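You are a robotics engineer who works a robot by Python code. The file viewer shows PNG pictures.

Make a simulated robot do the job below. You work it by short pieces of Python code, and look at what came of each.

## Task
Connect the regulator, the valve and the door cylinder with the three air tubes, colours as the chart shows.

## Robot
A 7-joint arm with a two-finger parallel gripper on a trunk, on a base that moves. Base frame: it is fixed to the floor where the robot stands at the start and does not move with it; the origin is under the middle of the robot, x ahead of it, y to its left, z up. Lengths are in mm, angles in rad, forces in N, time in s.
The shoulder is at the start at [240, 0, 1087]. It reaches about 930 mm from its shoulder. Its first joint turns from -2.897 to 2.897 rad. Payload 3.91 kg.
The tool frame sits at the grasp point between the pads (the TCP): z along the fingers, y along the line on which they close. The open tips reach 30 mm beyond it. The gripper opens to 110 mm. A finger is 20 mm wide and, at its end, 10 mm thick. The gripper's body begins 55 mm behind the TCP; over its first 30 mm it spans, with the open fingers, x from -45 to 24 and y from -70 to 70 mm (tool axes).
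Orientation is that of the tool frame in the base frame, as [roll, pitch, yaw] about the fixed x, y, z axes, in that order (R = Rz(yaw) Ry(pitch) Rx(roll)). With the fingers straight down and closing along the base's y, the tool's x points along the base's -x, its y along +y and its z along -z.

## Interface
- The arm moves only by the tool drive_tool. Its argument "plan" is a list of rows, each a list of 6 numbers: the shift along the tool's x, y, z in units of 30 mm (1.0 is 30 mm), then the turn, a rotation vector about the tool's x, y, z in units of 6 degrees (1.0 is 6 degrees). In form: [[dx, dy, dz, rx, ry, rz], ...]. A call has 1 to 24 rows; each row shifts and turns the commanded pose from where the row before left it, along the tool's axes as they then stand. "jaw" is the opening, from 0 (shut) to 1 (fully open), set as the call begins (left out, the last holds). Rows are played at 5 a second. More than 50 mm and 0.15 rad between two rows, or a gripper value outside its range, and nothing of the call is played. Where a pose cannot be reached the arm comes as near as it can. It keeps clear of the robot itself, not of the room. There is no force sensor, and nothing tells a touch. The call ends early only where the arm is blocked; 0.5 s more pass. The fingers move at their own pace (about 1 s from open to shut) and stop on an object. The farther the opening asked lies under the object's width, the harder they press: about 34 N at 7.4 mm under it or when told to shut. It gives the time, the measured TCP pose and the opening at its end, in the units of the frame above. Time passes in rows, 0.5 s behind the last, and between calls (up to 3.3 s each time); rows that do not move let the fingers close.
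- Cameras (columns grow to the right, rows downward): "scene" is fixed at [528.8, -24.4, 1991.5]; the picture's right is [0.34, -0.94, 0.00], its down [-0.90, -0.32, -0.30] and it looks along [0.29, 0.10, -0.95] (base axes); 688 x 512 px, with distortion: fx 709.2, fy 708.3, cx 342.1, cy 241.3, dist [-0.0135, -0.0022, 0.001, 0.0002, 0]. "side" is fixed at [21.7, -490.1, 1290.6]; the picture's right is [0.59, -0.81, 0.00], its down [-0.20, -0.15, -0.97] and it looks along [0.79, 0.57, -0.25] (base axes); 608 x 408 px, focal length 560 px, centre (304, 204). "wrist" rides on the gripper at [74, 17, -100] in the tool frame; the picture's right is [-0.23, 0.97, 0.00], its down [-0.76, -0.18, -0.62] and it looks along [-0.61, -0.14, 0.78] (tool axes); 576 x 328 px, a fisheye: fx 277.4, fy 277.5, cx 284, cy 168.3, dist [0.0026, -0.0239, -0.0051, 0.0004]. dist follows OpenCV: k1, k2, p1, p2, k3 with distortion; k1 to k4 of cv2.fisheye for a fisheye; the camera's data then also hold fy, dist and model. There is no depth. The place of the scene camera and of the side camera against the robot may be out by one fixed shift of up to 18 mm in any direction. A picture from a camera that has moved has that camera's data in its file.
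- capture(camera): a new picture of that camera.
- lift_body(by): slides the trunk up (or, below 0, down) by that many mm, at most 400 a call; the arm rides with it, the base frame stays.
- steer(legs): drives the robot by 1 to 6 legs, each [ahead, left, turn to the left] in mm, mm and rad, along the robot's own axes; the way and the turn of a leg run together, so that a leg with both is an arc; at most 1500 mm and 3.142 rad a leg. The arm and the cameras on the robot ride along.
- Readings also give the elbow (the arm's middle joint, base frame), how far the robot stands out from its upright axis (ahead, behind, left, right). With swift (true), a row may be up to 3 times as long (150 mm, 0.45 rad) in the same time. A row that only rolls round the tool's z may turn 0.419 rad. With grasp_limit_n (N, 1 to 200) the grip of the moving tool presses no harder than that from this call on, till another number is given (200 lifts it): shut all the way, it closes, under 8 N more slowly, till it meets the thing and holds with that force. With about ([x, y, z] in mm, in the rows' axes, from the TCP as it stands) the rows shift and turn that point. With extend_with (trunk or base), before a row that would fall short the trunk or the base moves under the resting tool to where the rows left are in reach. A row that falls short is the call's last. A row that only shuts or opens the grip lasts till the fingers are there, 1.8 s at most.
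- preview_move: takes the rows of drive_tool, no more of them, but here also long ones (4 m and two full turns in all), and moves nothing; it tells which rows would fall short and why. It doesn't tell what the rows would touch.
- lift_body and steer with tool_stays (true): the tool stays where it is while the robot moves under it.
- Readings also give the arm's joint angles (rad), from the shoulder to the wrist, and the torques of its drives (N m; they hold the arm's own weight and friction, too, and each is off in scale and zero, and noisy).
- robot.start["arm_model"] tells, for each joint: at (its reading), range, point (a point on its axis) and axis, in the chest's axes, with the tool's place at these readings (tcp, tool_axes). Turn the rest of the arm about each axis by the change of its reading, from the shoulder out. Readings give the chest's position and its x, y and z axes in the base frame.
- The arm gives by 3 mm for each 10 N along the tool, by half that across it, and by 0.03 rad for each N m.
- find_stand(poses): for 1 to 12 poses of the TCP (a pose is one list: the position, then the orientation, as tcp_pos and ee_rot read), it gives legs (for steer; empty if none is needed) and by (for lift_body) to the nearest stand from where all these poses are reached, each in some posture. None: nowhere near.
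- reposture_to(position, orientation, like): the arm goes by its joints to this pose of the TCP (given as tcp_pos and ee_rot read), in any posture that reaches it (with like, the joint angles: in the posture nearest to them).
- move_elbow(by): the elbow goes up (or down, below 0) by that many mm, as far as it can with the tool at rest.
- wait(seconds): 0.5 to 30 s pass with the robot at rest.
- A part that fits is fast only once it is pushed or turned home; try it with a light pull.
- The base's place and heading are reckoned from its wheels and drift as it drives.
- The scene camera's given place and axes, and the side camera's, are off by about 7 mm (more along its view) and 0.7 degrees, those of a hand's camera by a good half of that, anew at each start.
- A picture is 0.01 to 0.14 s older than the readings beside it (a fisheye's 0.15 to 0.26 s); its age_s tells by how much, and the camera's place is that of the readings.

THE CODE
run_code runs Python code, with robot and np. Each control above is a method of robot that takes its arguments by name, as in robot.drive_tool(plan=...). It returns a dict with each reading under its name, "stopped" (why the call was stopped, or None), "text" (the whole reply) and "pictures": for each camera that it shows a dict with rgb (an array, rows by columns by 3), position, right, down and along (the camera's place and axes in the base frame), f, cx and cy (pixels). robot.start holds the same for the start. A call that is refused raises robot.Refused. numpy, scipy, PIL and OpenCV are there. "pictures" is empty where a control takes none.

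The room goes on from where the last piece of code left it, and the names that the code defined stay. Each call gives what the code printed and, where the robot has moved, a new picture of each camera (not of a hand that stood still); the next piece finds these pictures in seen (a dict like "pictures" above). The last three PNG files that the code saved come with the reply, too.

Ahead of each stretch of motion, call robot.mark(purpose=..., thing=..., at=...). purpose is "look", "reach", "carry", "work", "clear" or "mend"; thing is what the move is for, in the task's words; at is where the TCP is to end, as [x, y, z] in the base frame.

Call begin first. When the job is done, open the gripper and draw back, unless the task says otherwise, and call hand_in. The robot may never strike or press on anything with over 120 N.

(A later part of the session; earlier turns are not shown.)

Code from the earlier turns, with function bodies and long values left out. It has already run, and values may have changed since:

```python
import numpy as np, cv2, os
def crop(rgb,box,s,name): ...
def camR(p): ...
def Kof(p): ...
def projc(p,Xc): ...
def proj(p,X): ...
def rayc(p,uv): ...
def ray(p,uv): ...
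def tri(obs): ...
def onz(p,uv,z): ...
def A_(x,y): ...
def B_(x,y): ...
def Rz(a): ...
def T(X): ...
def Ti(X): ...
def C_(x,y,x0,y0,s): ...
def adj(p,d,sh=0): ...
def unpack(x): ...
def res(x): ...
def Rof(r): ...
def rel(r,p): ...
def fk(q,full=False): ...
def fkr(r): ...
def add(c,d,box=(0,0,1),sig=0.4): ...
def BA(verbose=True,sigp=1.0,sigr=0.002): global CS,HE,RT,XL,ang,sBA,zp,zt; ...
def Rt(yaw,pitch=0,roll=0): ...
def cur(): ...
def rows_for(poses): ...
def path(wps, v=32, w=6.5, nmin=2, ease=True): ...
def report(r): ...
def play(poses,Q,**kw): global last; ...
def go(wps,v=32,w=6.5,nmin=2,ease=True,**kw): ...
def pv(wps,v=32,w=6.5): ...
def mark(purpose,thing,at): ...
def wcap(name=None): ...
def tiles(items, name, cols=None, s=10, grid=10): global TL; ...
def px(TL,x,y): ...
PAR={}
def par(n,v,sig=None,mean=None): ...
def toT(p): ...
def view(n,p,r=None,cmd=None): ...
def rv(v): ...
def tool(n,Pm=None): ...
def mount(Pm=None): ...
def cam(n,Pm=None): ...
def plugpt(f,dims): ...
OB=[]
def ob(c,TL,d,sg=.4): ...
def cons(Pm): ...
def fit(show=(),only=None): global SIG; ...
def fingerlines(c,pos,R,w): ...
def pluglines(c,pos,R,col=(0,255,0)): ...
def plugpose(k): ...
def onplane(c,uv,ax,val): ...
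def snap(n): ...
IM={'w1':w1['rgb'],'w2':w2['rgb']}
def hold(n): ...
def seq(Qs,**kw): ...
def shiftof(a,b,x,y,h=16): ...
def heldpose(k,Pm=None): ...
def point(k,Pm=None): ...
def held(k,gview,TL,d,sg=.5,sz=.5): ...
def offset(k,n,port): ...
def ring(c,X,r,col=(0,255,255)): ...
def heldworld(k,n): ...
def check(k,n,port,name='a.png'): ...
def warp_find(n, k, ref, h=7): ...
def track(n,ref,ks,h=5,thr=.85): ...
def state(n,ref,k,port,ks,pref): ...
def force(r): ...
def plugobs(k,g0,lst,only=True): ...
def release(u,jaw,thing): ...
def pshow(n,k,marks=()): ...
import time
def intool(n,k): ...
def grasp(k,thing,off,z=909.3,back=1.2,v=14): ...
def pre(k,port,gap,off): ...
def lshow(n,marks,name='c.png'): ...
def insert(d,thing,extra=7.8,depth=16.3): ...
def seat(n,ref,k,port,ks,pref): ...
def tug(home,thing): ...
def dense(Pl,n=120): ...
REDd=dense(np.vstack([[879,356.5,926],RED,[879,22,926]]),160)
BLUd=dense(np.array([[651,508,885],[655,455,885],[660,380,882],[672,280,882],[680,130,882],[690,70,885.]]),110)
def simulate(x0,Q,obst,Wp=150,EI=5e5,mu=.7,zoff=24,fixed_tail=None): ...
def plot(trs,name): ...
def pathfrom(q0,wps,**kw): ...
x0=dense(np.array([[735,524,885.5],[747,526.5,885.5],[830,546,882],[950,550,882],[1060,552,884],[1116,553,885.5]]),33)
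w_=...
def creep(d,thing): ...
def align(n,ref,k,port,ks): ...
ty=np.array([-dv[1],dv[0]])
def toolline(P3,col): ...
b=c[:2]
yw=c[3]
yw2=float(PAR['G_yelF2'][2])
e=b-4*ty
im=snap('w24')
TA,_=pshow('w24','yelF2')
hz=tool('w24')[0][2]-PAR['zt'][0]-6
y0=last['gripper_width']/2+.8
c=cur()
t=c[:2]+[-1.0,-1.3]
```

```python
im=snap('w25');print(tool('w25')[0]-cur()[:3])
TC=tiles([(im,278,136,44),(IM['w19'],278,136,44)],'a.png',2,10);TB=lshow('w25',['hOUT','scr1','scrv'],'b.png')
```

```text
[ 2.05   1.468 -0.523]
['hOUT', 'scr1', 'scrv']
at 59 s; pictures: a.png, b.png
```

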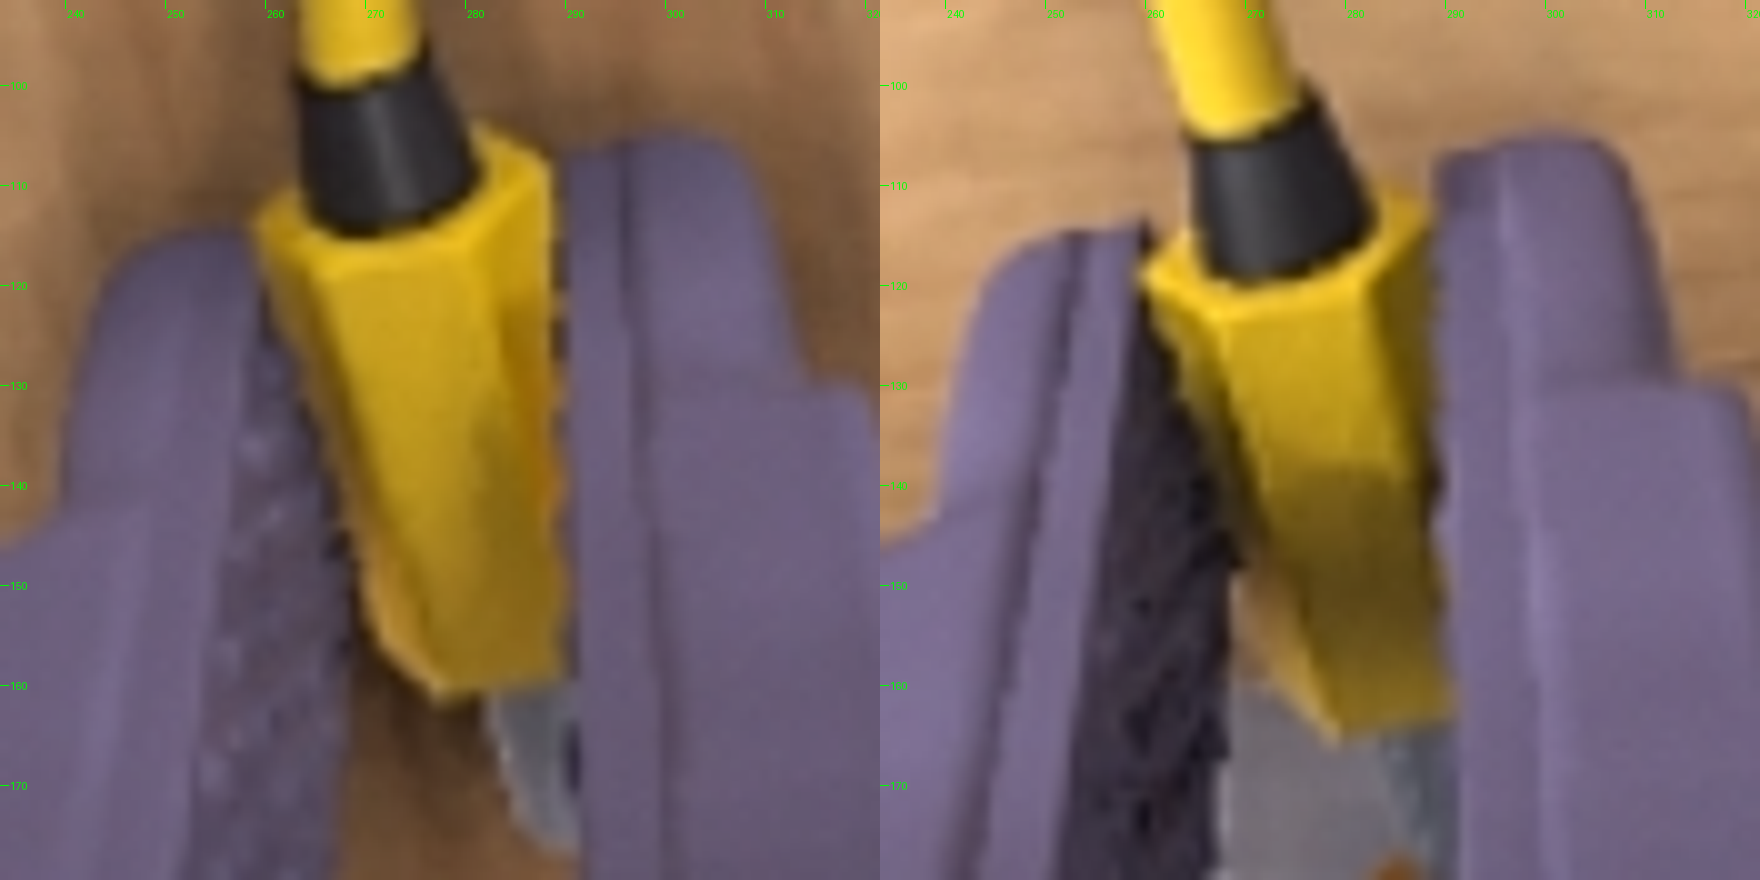

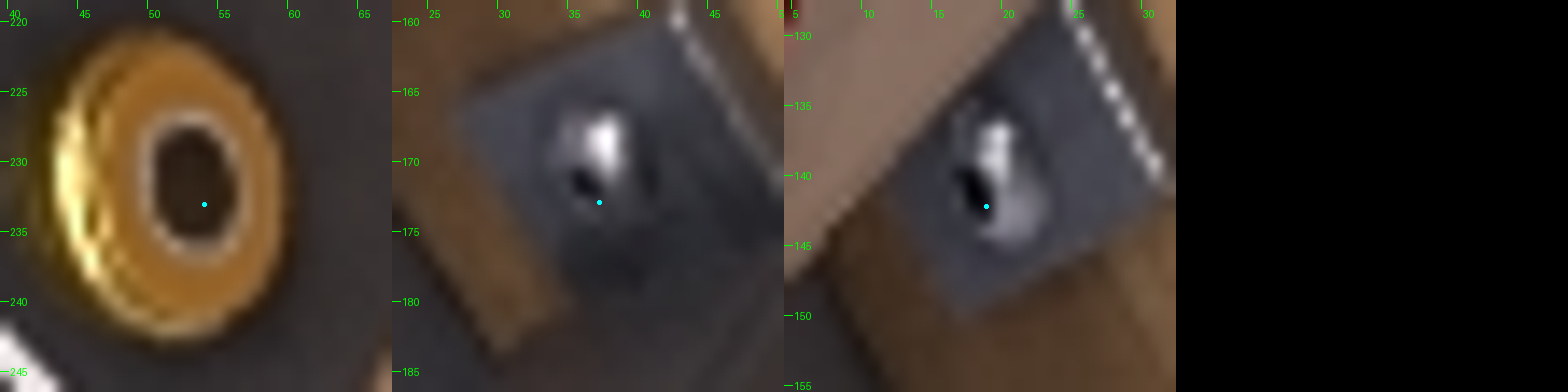

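```python
ob('w25',TB,{'hOUT':(192,183)},.3);ob('w25',TB,{'scr1':(588,184),'scrv':(974,192)},.5)
held('yelF','w25',TC,{'r3':(254,228),'r2':(315,274),'r1':(466,246),'r0':(550,164),'f2':(438,705),'f3':(381,645),'tiptop':(570,856)})
fit(['H_yelF','v_w25','zt'])
tB=pre('yelF','B',4.5,[1.2,1.3,-.7]);print(tB)
mark('carry','yellow air tube to valve port B',tB)
r=go([[706,428,945,86],[752,385,984,58],[800,312,978,24],[822,tB[1]+2,955,3],[*tB,0]],v=26,w=7)
```

```text
cost 149.2 dof 454
  big sc e2 [ 0.757 -1.618]
  big tool ('fing', 1, -1, 68.2) [0.436 0.909]
  big w23 ('yelF2', 'f0') [0.069 1.612]
H_yelF [-1.637  0.02  23.749 -0.027 -0.009  0.009] +- [0.453 0.167 0.913 0.024 0.012 0.006]
v_w25 [-0.46   0.584  0.245  0.    -0.001  0.002] +- [0.452 0.414 0.366 0.002 0.002 0.002]
zt [878.734] +- [0.814]
[841.693 276.039 950.951]
t 63.2 stopped None cmd [841.693 276.039 950.951   0.   ] tcp [843.802 277.193 950.   ] fk [842.462 277.093 950.198] rot err [-0.004 -0.002  0.001] w 14.5
  q [-1.251, 1.726, 1.515, 1.836, -1.731, -1.583, -0.675] tau [-0.09, 15.8, -8.94, -1.17, -0.04, 0.13, -0.07] elbow [ 537.778  475.395 1146.6  ] chest z 1087.2
at 63 s; pictures: scene, wrist, side
```

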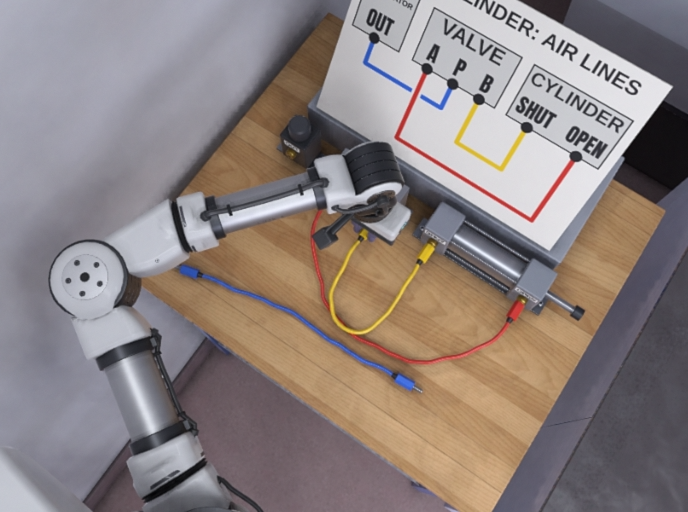

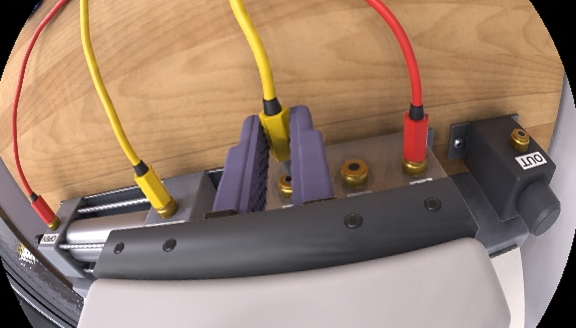

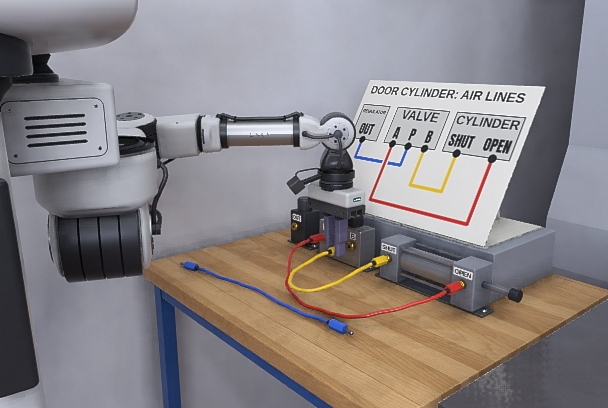

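```python
im=snap('w26')
offset('yelF','w26','B');check('yelF','w26','B');TB=lshow('w26',['hB','hP','hOUT','scrc','scr2','scr1','scrv'])
```

```text
tip [875.378 277.357 926.781] hole [879.264 277.084 926.77 ] hole-tip [ 3.886 -0.273 -0.011] axis yaw/pitch -0.6463674136652507 0.5963442118926321 fixture yaw [0.021]
['hB', 'hP', 'hOUT', 'scrc', 'scr2', 'scr1', 'scrv']
at 63 s; pictures: a.png, b.png, c.png
```

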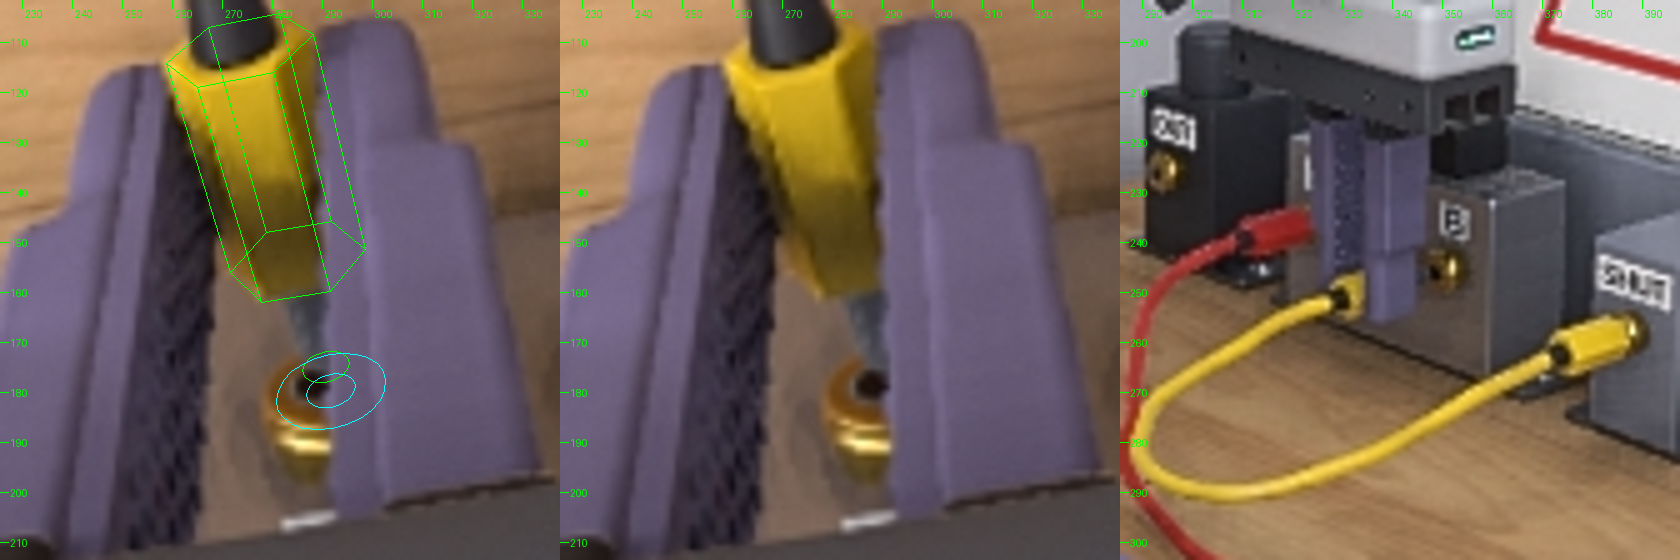

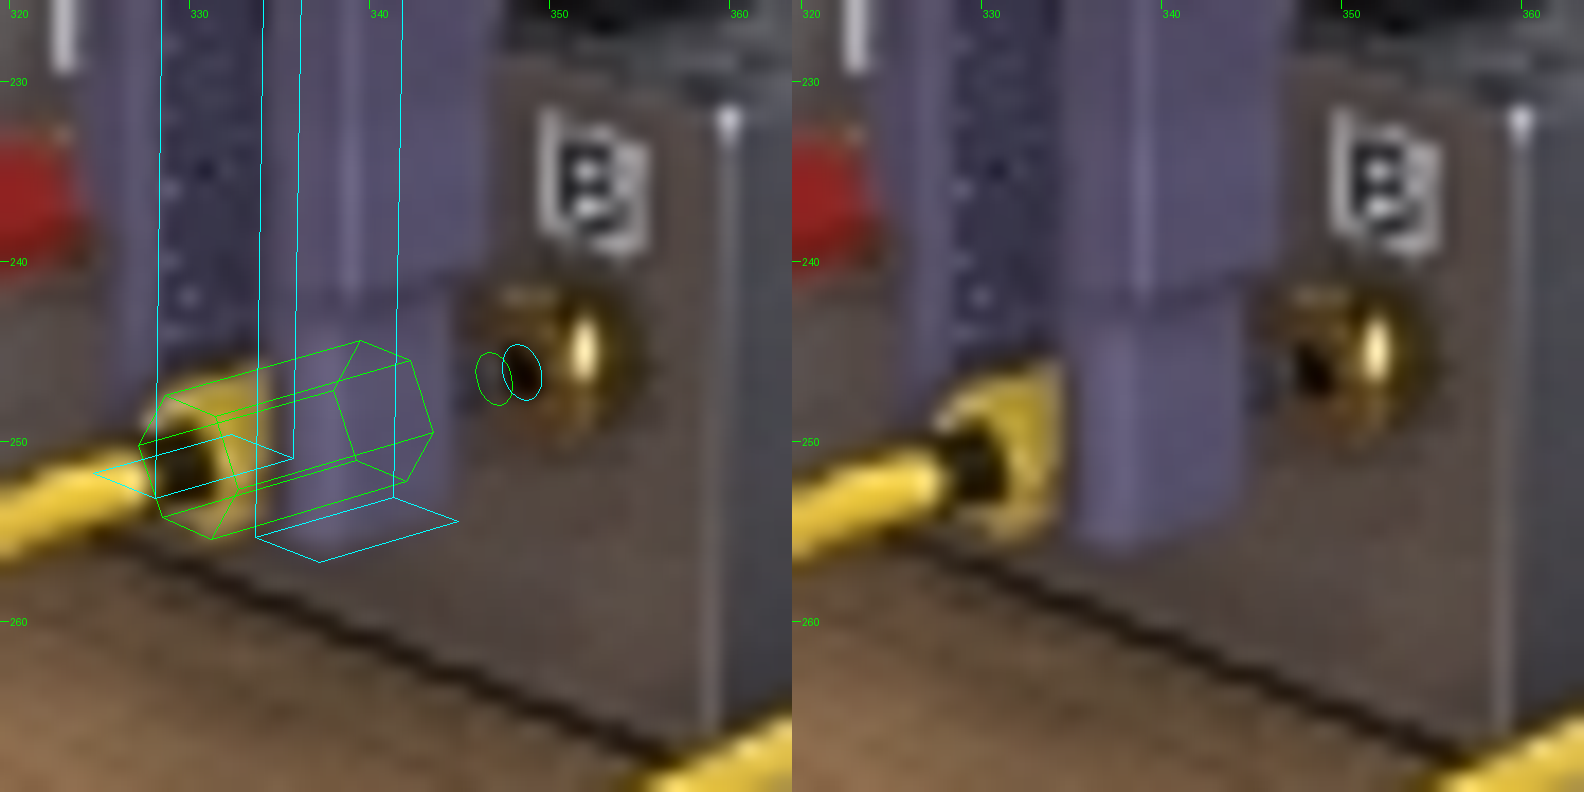

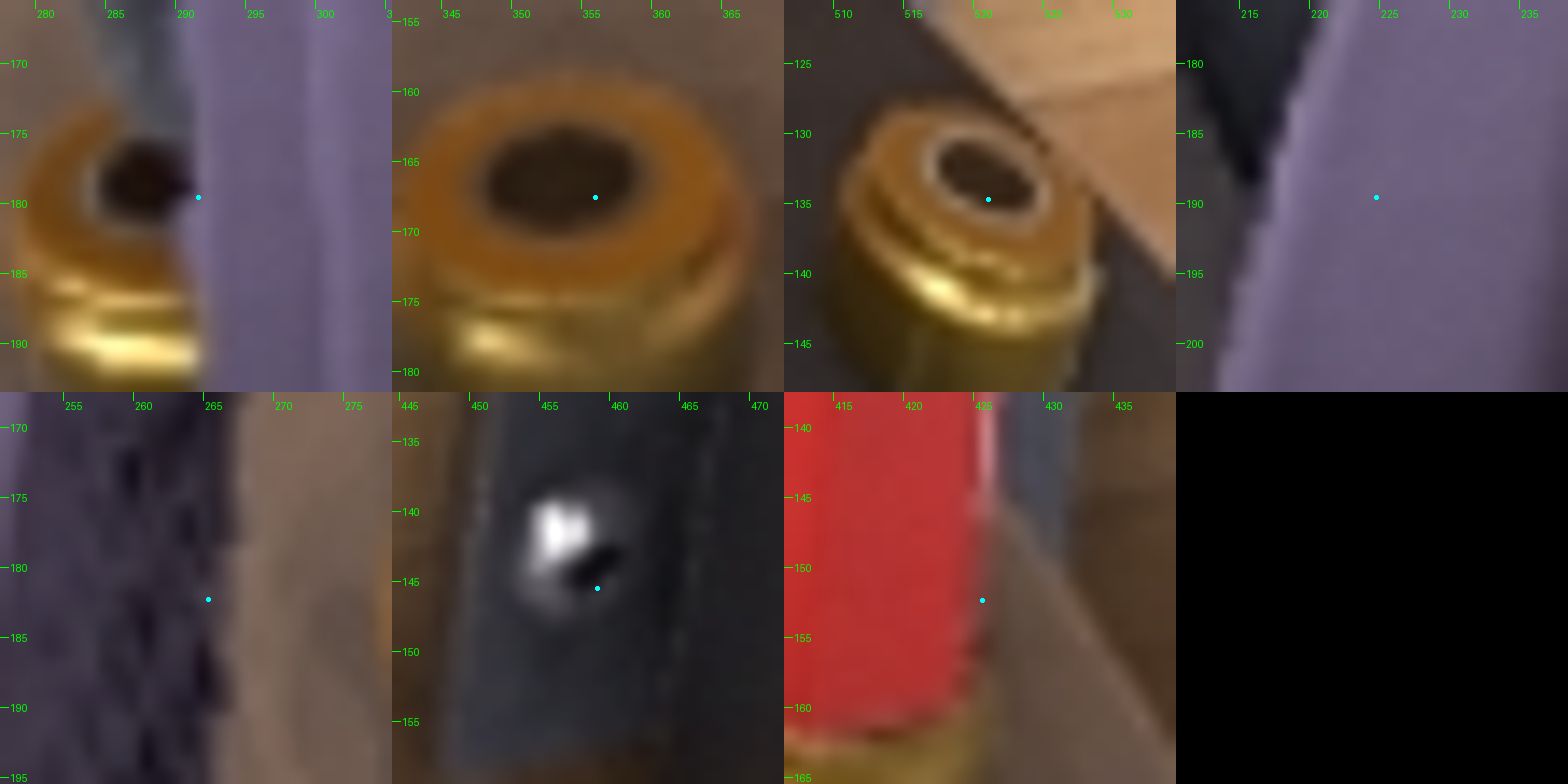

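```python
ob('w26',TB,{'hP':(560,180),'hOUT':(987,177)},.25);ob('w26',TB,{'scr1':(592,568)},.5);ob('w26',TB,{'hB':(166,180)},.5)
TC=tiles([(IM['w26'],278,138,44),(IM['w25'],278,138,44)],'a.png',2,10)
```

```text
at 63 s; pictures: a.png
```

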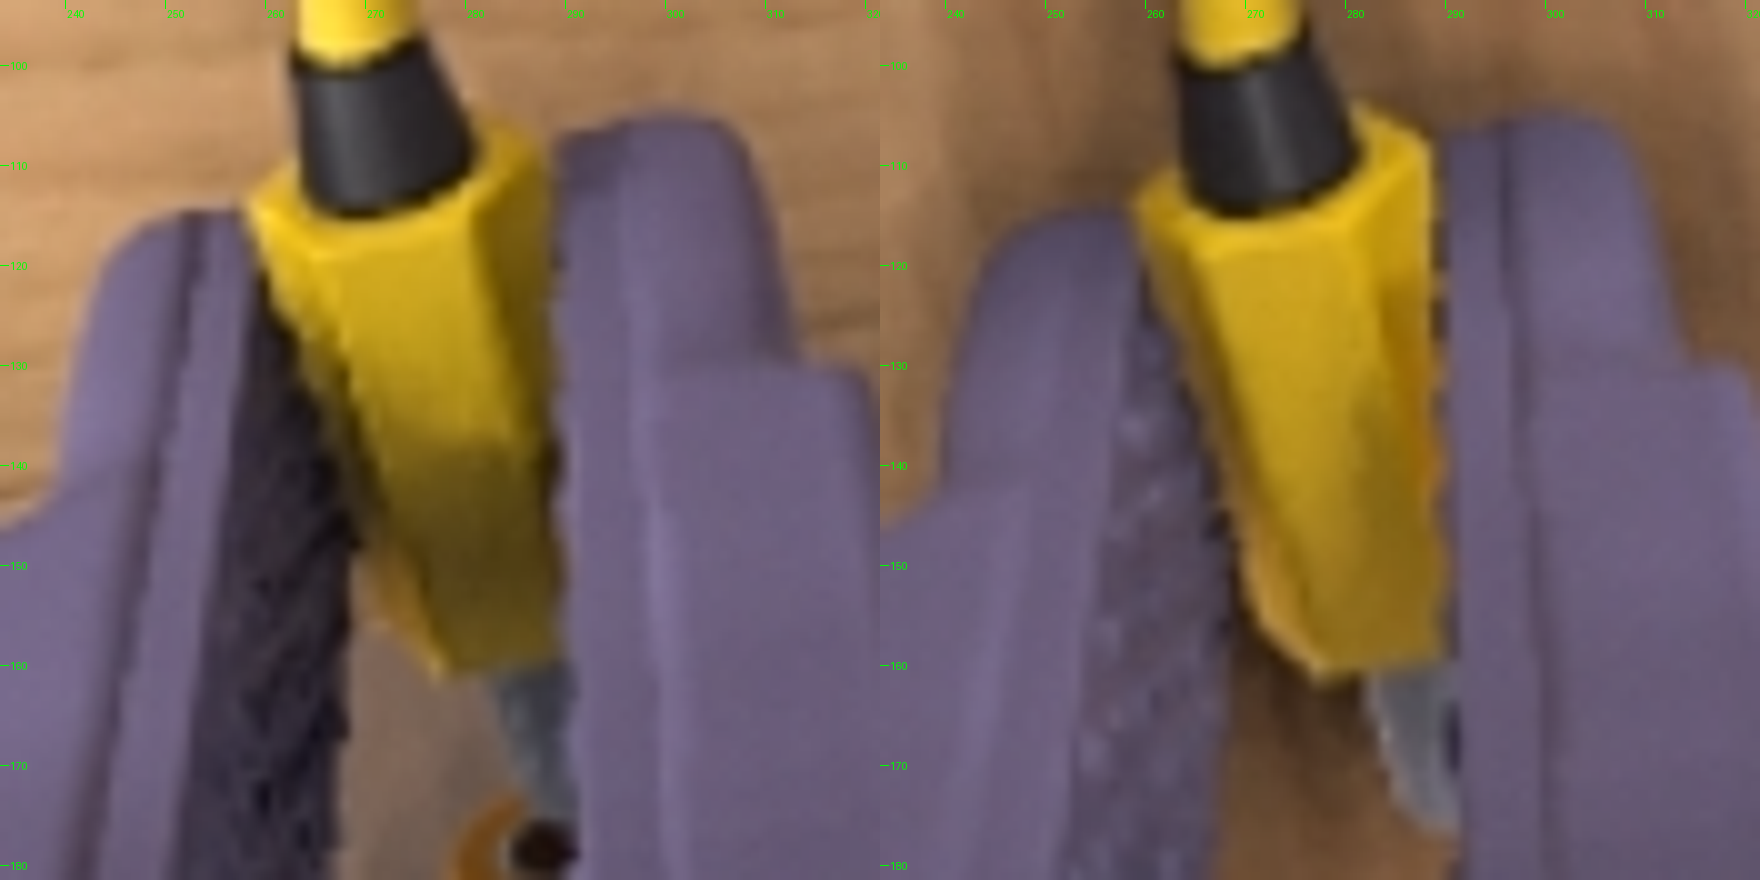

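```python
def reheld(k,TL_,d):
    OB[:]=[o for o in OB if not(not isinstance(o[1],str) and o[1][:2]==('held',k))];ob('tool',TL_,{('held',k,f):xy for f,xy in d.items()},.5)
reheld('yelF',TC,dict(r3=(247,208),r2=(318,258),r1=(466,222),r0=(545,140),f2=(440,682),f3=(381,625),tiptop=(578,826)))
fit(['H_yelF','v_w26','L_hB','L_hP']);print(tool('w26')[0]-cur()[:3]);d=offset('yelF','w26','B');check('yelF','w26','B')
```

```text
cost 157.5 dof 465
  big sc e2 [ 0.759 -1.628]
  big tool ('fing', 1, -1, 68.2) [0.426 0.918]
  big w23 ('yelF2', 'f0') [0.073 1.616]
H_yelF [-1.392  0.002 23.652  0.013  0.006  0.   ] +- [0.45  0.168 0.912 0.025 0.012 0.006]
v_w26 [ 0.863  0.796  0.183 -0.    -0.001 -0.002] +- [0.357 0.301 0.347 0.002 0.002 0.002]
L_hB [879.166 276.86  926.81 ] +- [0.333 0.254 0.82 ]
L_hP [878.934 317.044 926.869] +- [0.364 0.31  0.828]
[ 2.641  2.366 -0.555]
tip [876.007 278.353 926.619] hole [879.166 276.86  926.81 ] hole-tip [ 3.159 -1.494  0.191] axis yaw/pitch -0.22289183330736315 -0.2430577502163704 fixture yaw [0.028]
at 63 s; pictures: a.png, b.png
```

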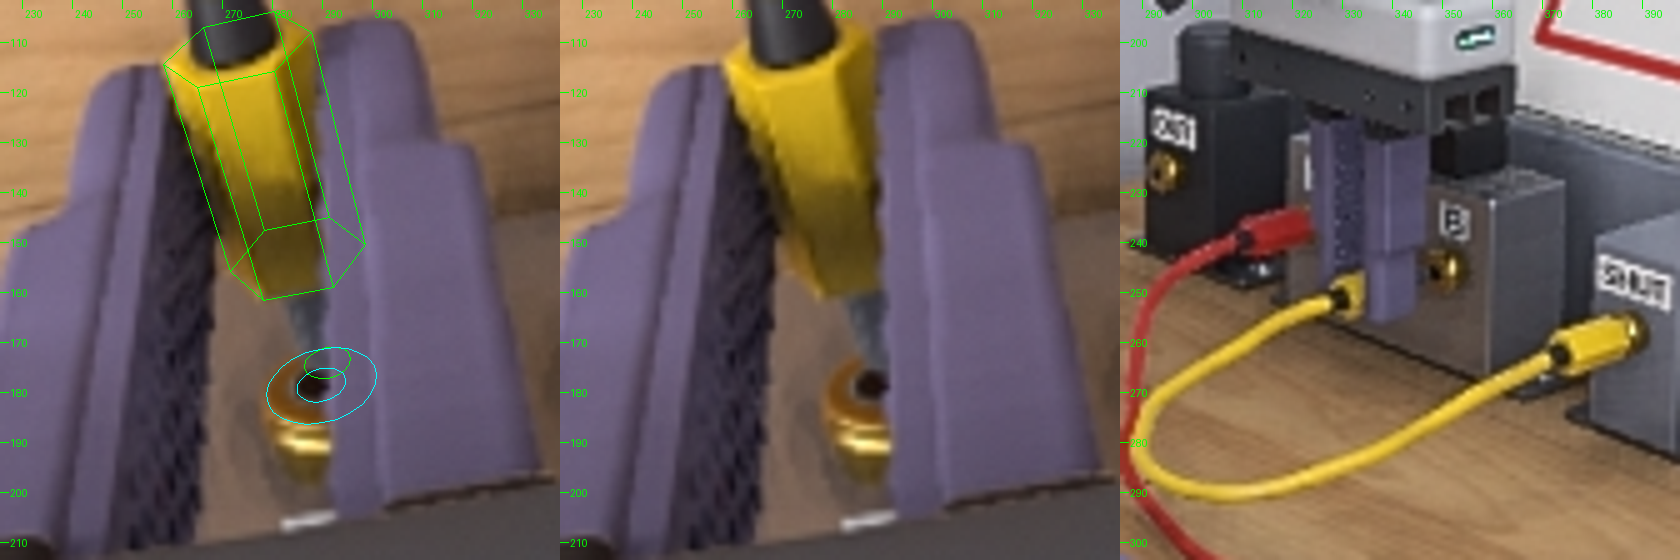

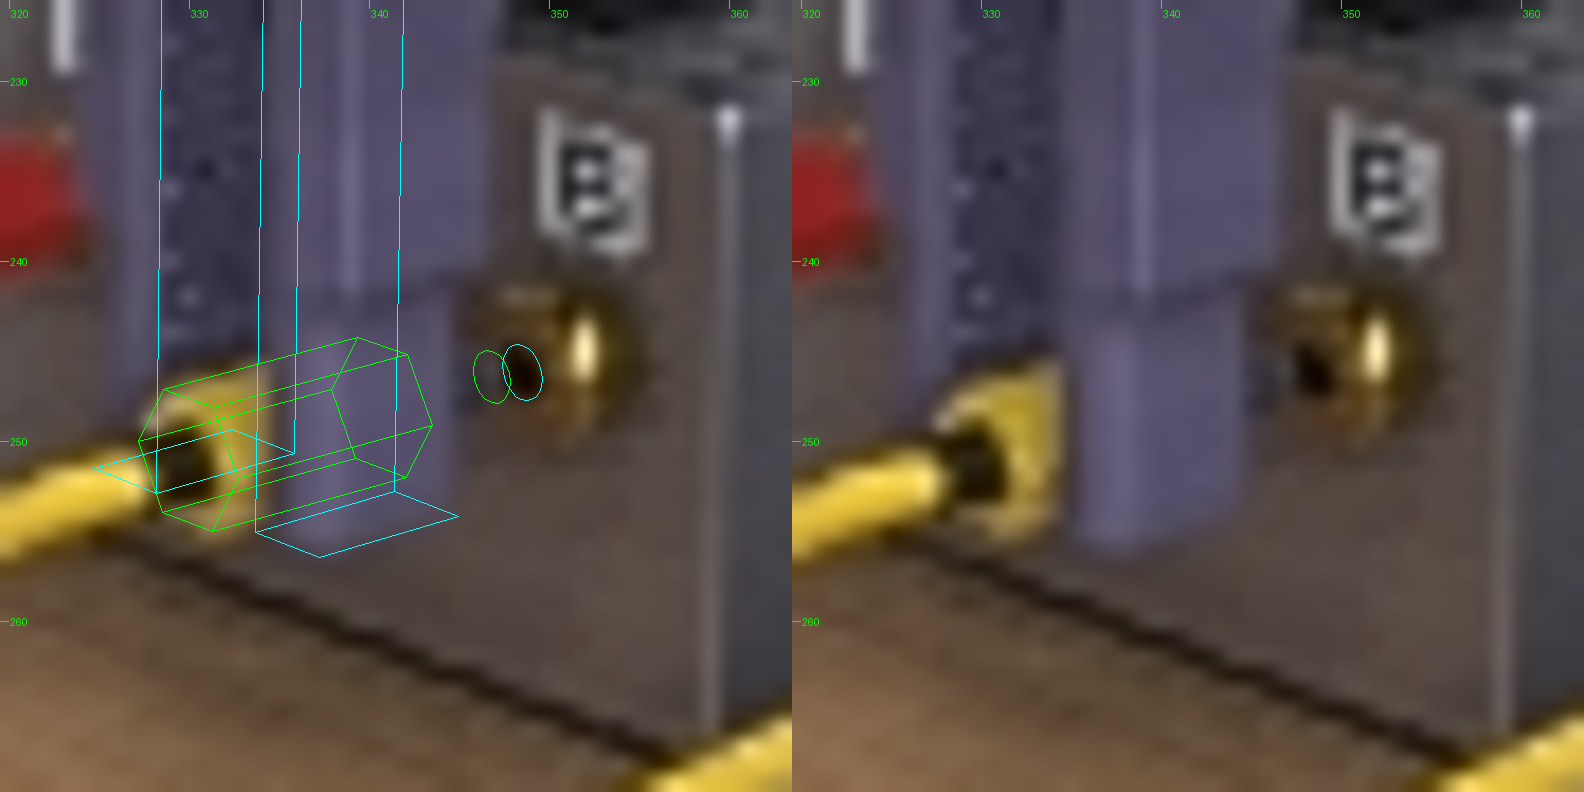

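```python
home=insert([3.8,-1.3,.15],'yellow air tube into valve port B')
```

```text
t 64.4 stopped None cmd [852.993 274.739 951.101   0.   ] tcp [853.322 276.413 951.4  ] fk [851.436 276.293 950.485] rot err [-0.004 -0.     0.001] w 14.5
  q [-1.227, 1.723, 1.518, 1.801, -1.728, -1.588, -0.668] tau [1.61, 16.45, -9.41, -2.14, 0.2, 0.76, -0.03] elbow [ 548.863  473.79  1142.8  ] chest z 1087.3
force [ 3.131 -1.367]
t 65.8 stopped None cmd [869.593 274.739 951.101   0.   ] tcp [863.642 277.295 950.3  ] fk [864.468 276.344 951.758] rot err [-0.004  0.015  0.001] w 14.5
  q [-1.189, 1.74, 1.532, 1.74, -1.752, -1.595, -0.644] tau [2.88, 17.52, -11.18, -4.31, 2.08, 3.65, -0.07] elbow [ 557.593  467.42  1146.2  ] chest z 1084.4
force [18.123 -2.311]
at 66 s; pictures: scene, wrist, side
```

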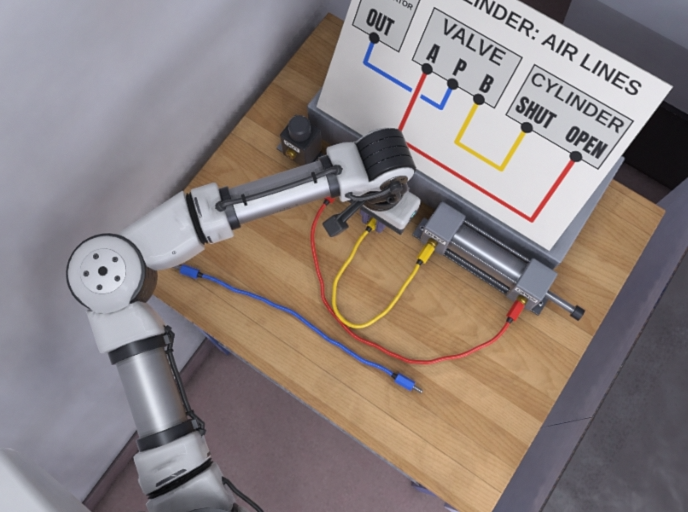

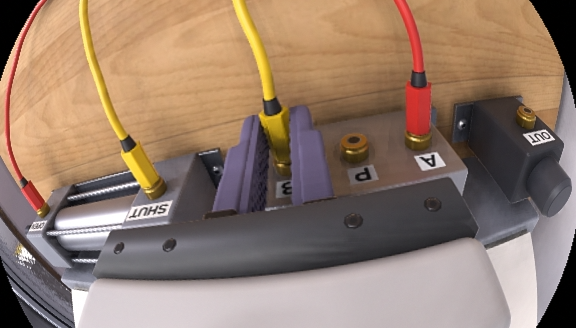

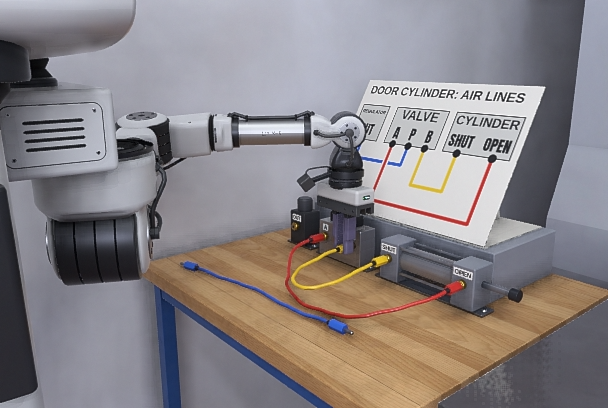

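```python
seat('w27','w26','yelF','B',['hP','hOUT','scr1'],'w26')
```

```text
hP 0.989 [353.191 139.519] [-0.163 -0.096]
hOUT 0.696 [526.982 110.103] [ 0.275 -0.386]
scr1 0.992 [462.847 125.437] [-0.028 -0.439]
plug shift [0.011 0.003]
cost 172.7 dof 768
  big sc e2 [ 0.759 -1.628]
  big tool ('fing', 1, -1, 68.2) [0.426 0.918]
  big w23 ('yelF2', 'f0') [0.073 1.616]
tool-cmd [-4.883  2.243 -0.535]
tip [895.962 277.047 926.239] hole [879.166 276.86  926.81 ] hole-tip [-16.796  -0.187   0.571] axis yaw/pitch -0.07497712676367022 -1.245266600477652 fixture yaw [0.028]
at 66 s; pictures: a.png
```

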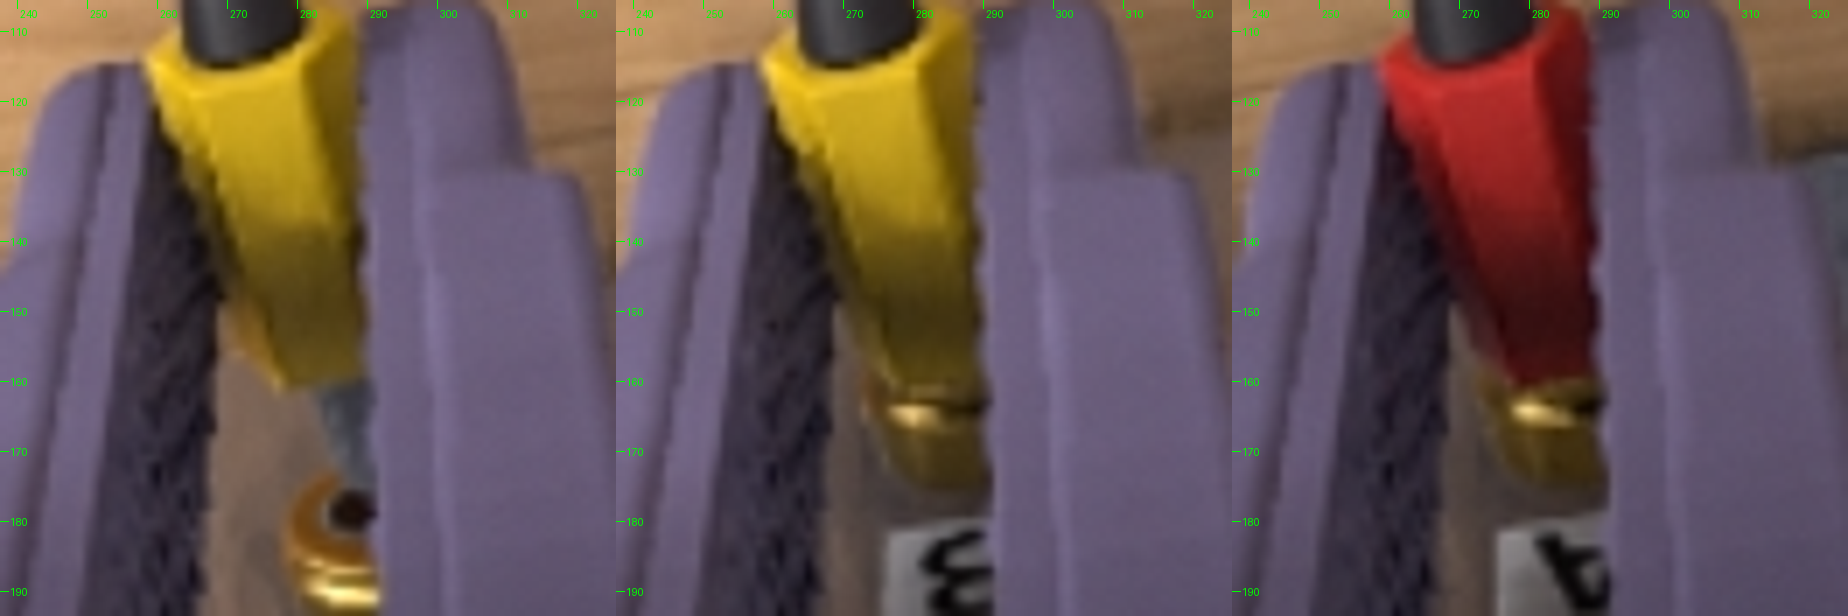

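```python
r=tug(home,'yellow air tube in valve port B')
```

```text
t 66.6 stopped None cmd [857.793 274.739 951.101   0.   ] tcp [862.225 276.401 950.4  ] fk [861.652 275.866 950.372] rot err [-0.004 -0.012 -0.001] w 14.5
  q [-1.213, 1.737, 1.522, 1.777, -1.733, -1.576, -0.658] tau [-0.83, 14.87, -7.7, 1.5, -1.55, -1.6, 0.0] elbow [ 554.05   467.512 1145.7  ] chest z 1083.7
force [-9.628 -1.068]
at 67 s; pictures: scene, wrist, side
```

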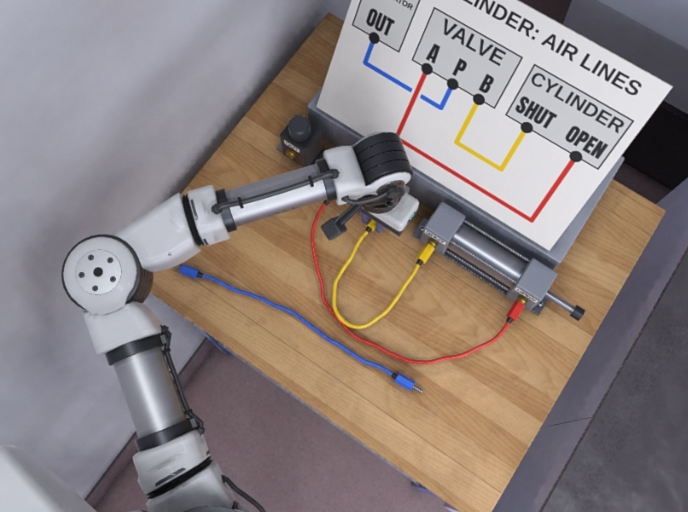

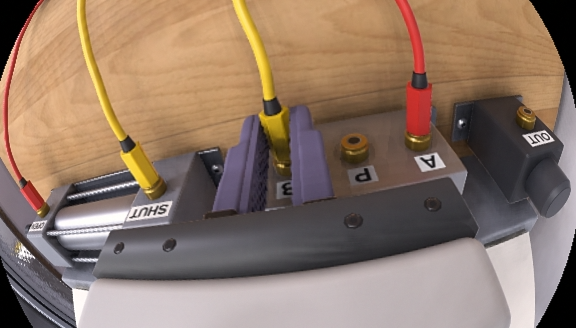

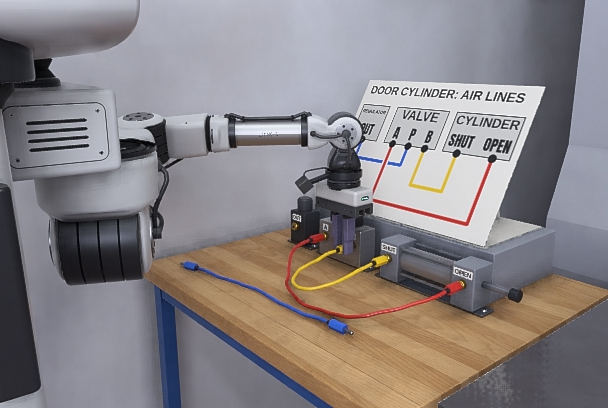

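```python
seat('w28','w26','yelF','B',['hP','scr1'],'w26')
TA=tiles([(IM['w28c'],404,376,32),(IM['w28s'],338,322,32),(IM['w28c'],192,272,32),(IM['w28s'],196,268,32)],'b.png',2,11)
```

```text
hP 0.988 [353.211 140.041] [-1.363 -1.296]
scr1 0.993 [462.685 124.283] [-0.428 -1.439]
plug shift [ 0.022 -0.061]
cost 168.5 dof 768
  big sc e2 [ 0.759 -1.628]
  big tool ('fing', 1, -1, 68.2) [0.426 0.918]
  big w23 ('yelF2', 'f0') [0.073 1.616]
tool-cmd [ 5.33   2.08  -0.367]
tip [895.039 276.884 927.283] hole [879.166 276.86  926.81 ] hole-tip [-15.873  -0.024  -0.473] axis yaw/pitch -0.038568226169665695 0.3458495031321545 fixture yaw [0.028]
at 67 s; pictures: a.png, b.png
```

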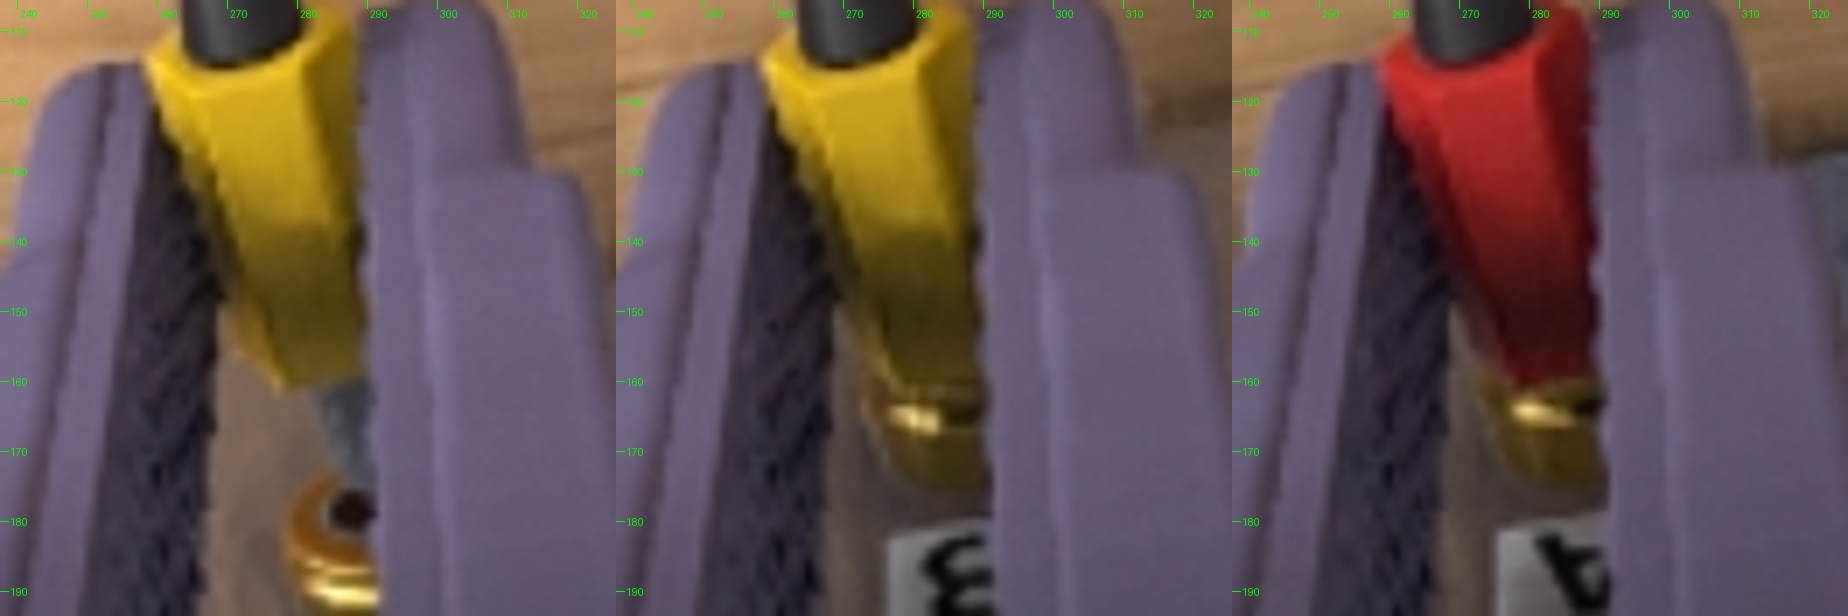

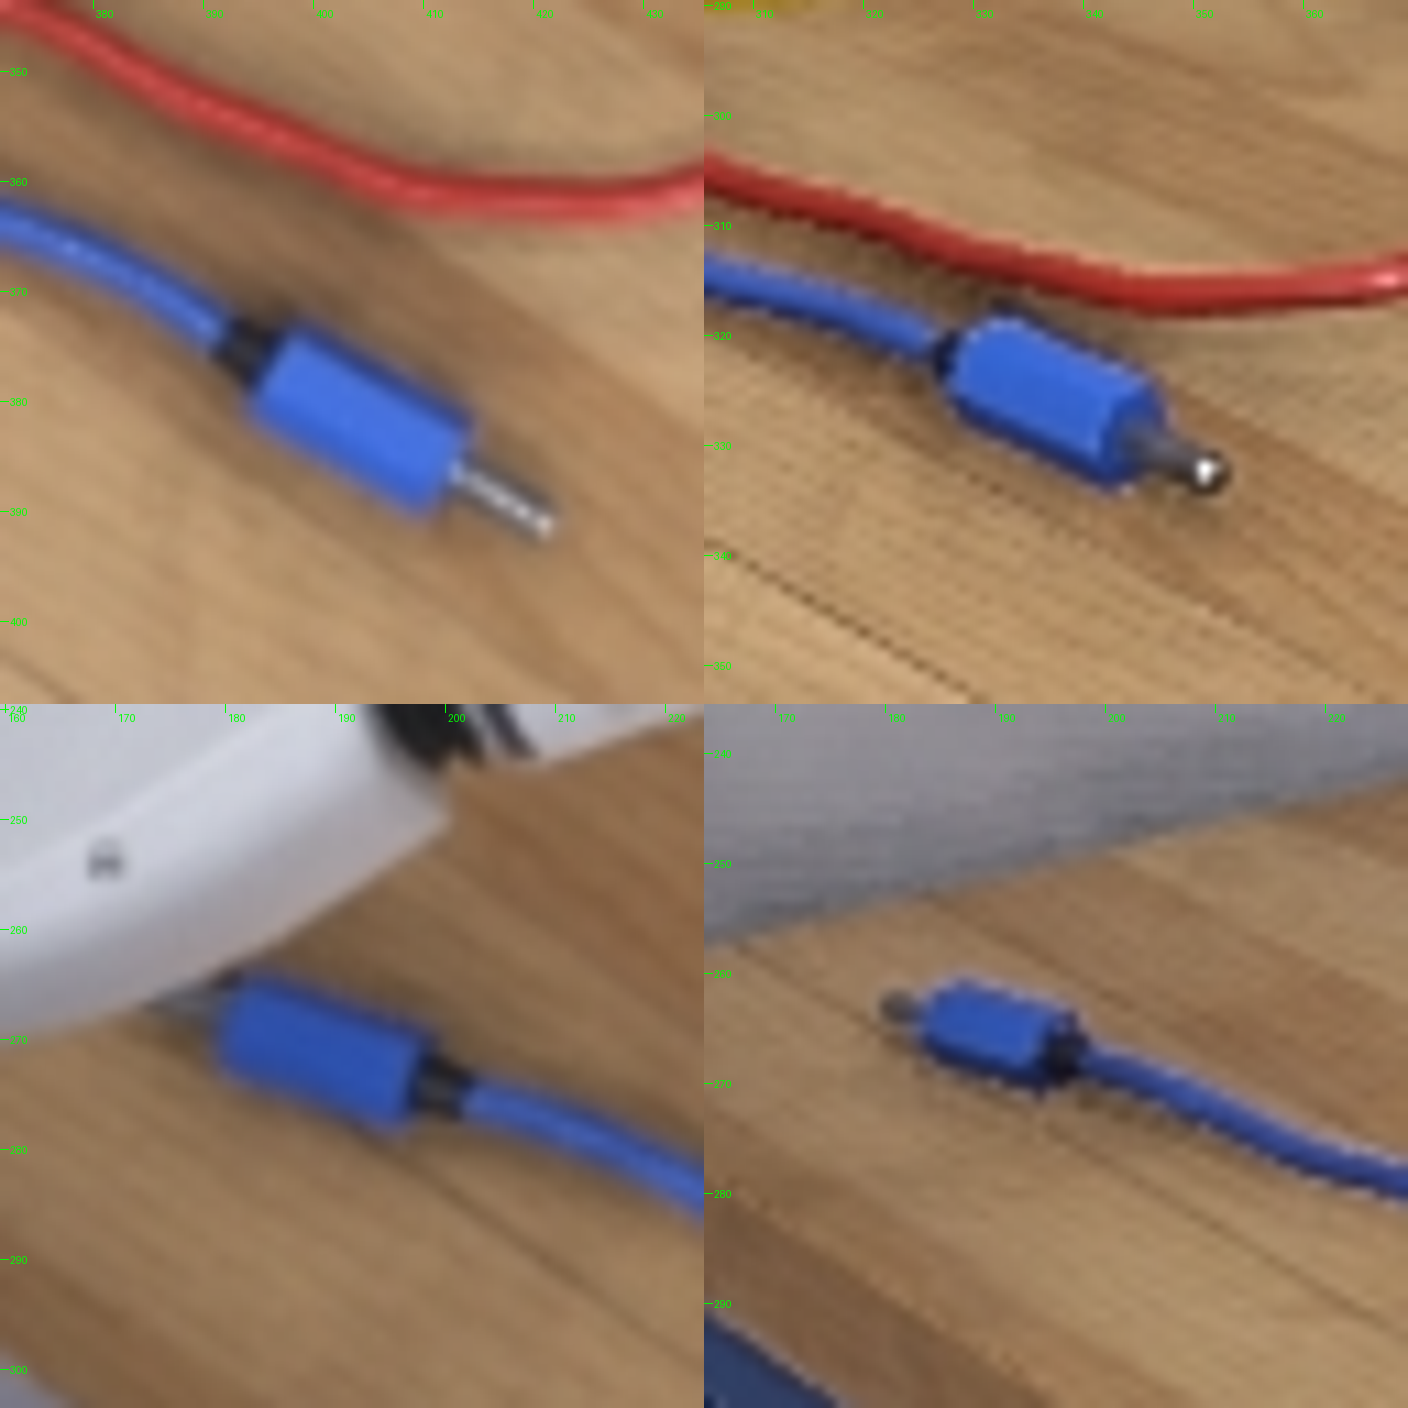

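```python
plugobs('bluR2',[690,95,-84],[('sc',TA,{'c':(360,420),'tip':(560,525)},.5),('sd',TA,{'c':(1058,400),'tip':(1208,472)},.5)])
plugobs('bluL2',[640,473,105],[('sc',TA,{'c':(322,1051)},.5),('sd',TA,{'c':(1000,1035),'tip':(893,1008)},.6)])
print('red',[onz(cam('sc'),px(TA,*p),z) for p,z in(((300,160),884),((400,192),886),((500,205),889))])
Qy=pathfrom([726.4,521.2,909.9,-168],w_,v=43,w=8.5)
Qr=pathfrom([826,489.8,909,88],[[820,484,940,82],[800,420,956,42],[812,364,952,6],[833,355,950,0]],v=24,w=6.5)
xr=dense(np.array([[826,481,885.5],[826,469,885.5],[828,380,882],[828,200,882],[826,0,883],[826,-69,885.5]]),47)
far=np.array([[0,0,0.]]);t0=time.time()
for Wp,EI,mu in((30,5e5,.6),(60,1e6,.6),(60,1e6,.3),(20,8e5,.4)):
    x=simulate(x0,Qy,np.vstack([REDd,BLUd]),Wp=Wp,EI=EI,mu=mu)[-1];y=simulate(xr,Qr,far,Wp=Wp,EI=EI,mu=mu)[-1]
    print(Wp,EI,mu,'yel',x[-3],np.degrees(np.arctan2(*(x[-1]-x[-4])[1::-1])).round(),'red',y[-3],np.degrees(np.arctan2(*(y[-1]-y[-4])[1::-1])).round(),'min u',y[:,0].min().round(),round(time.time()-t0))
```

```text
cost 160.0 dof 769
  big sc e2 [ 0.759 -1.628]
  big tool ('fing', 1, -1, 68.2) [0.426 0.918]
  big w23 ('yelF2', 'f0') [0.073 1.616]
G_bluR2 [688.368 101.507 -85.202] +- [0.632 0.473 1.827]
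cost 161.9 dof 778
  big sc e2 [ 0.759 -1.628]
  big tool ('fing', 1, -1, 68.2) [0.426 0.918]
  big w23 ('yelF2', 'f0') [0.073 1.616]
G_bluL2 [639.831 477.609 101.815] +- [0.695 0.802 3.318]
red [array([713.714, 127.892, 884.   ]), array([717.52 , 113.993, 886.   ]), array([723.325, 101.6  , 889.   ])]
30 500000.0 0.6 yel [766.115 475.046 885.94 ] 71.0 red [826.419 -49.004 885.847] -91.0 min u 749.0 5
60 1000000.0 0.6 yel [768.864 476.822 885.66 ] 69.0 red [823.791 -57.002 885.797] -106.0 min u 738.0 11
60 1000000.0 0.3 yel [729.724 467.76  886.007] 77.0 red [842.633 -81.677 885.795] -81.0 min u 729.0 16
20 800000.0 0.4 yel [733.981 470.901 886.141] 77.0 red [825.625 -67.692 886.008] -104.0 min u 737.0 21
at 67 s; pictures: none, as the robot has not moved
```

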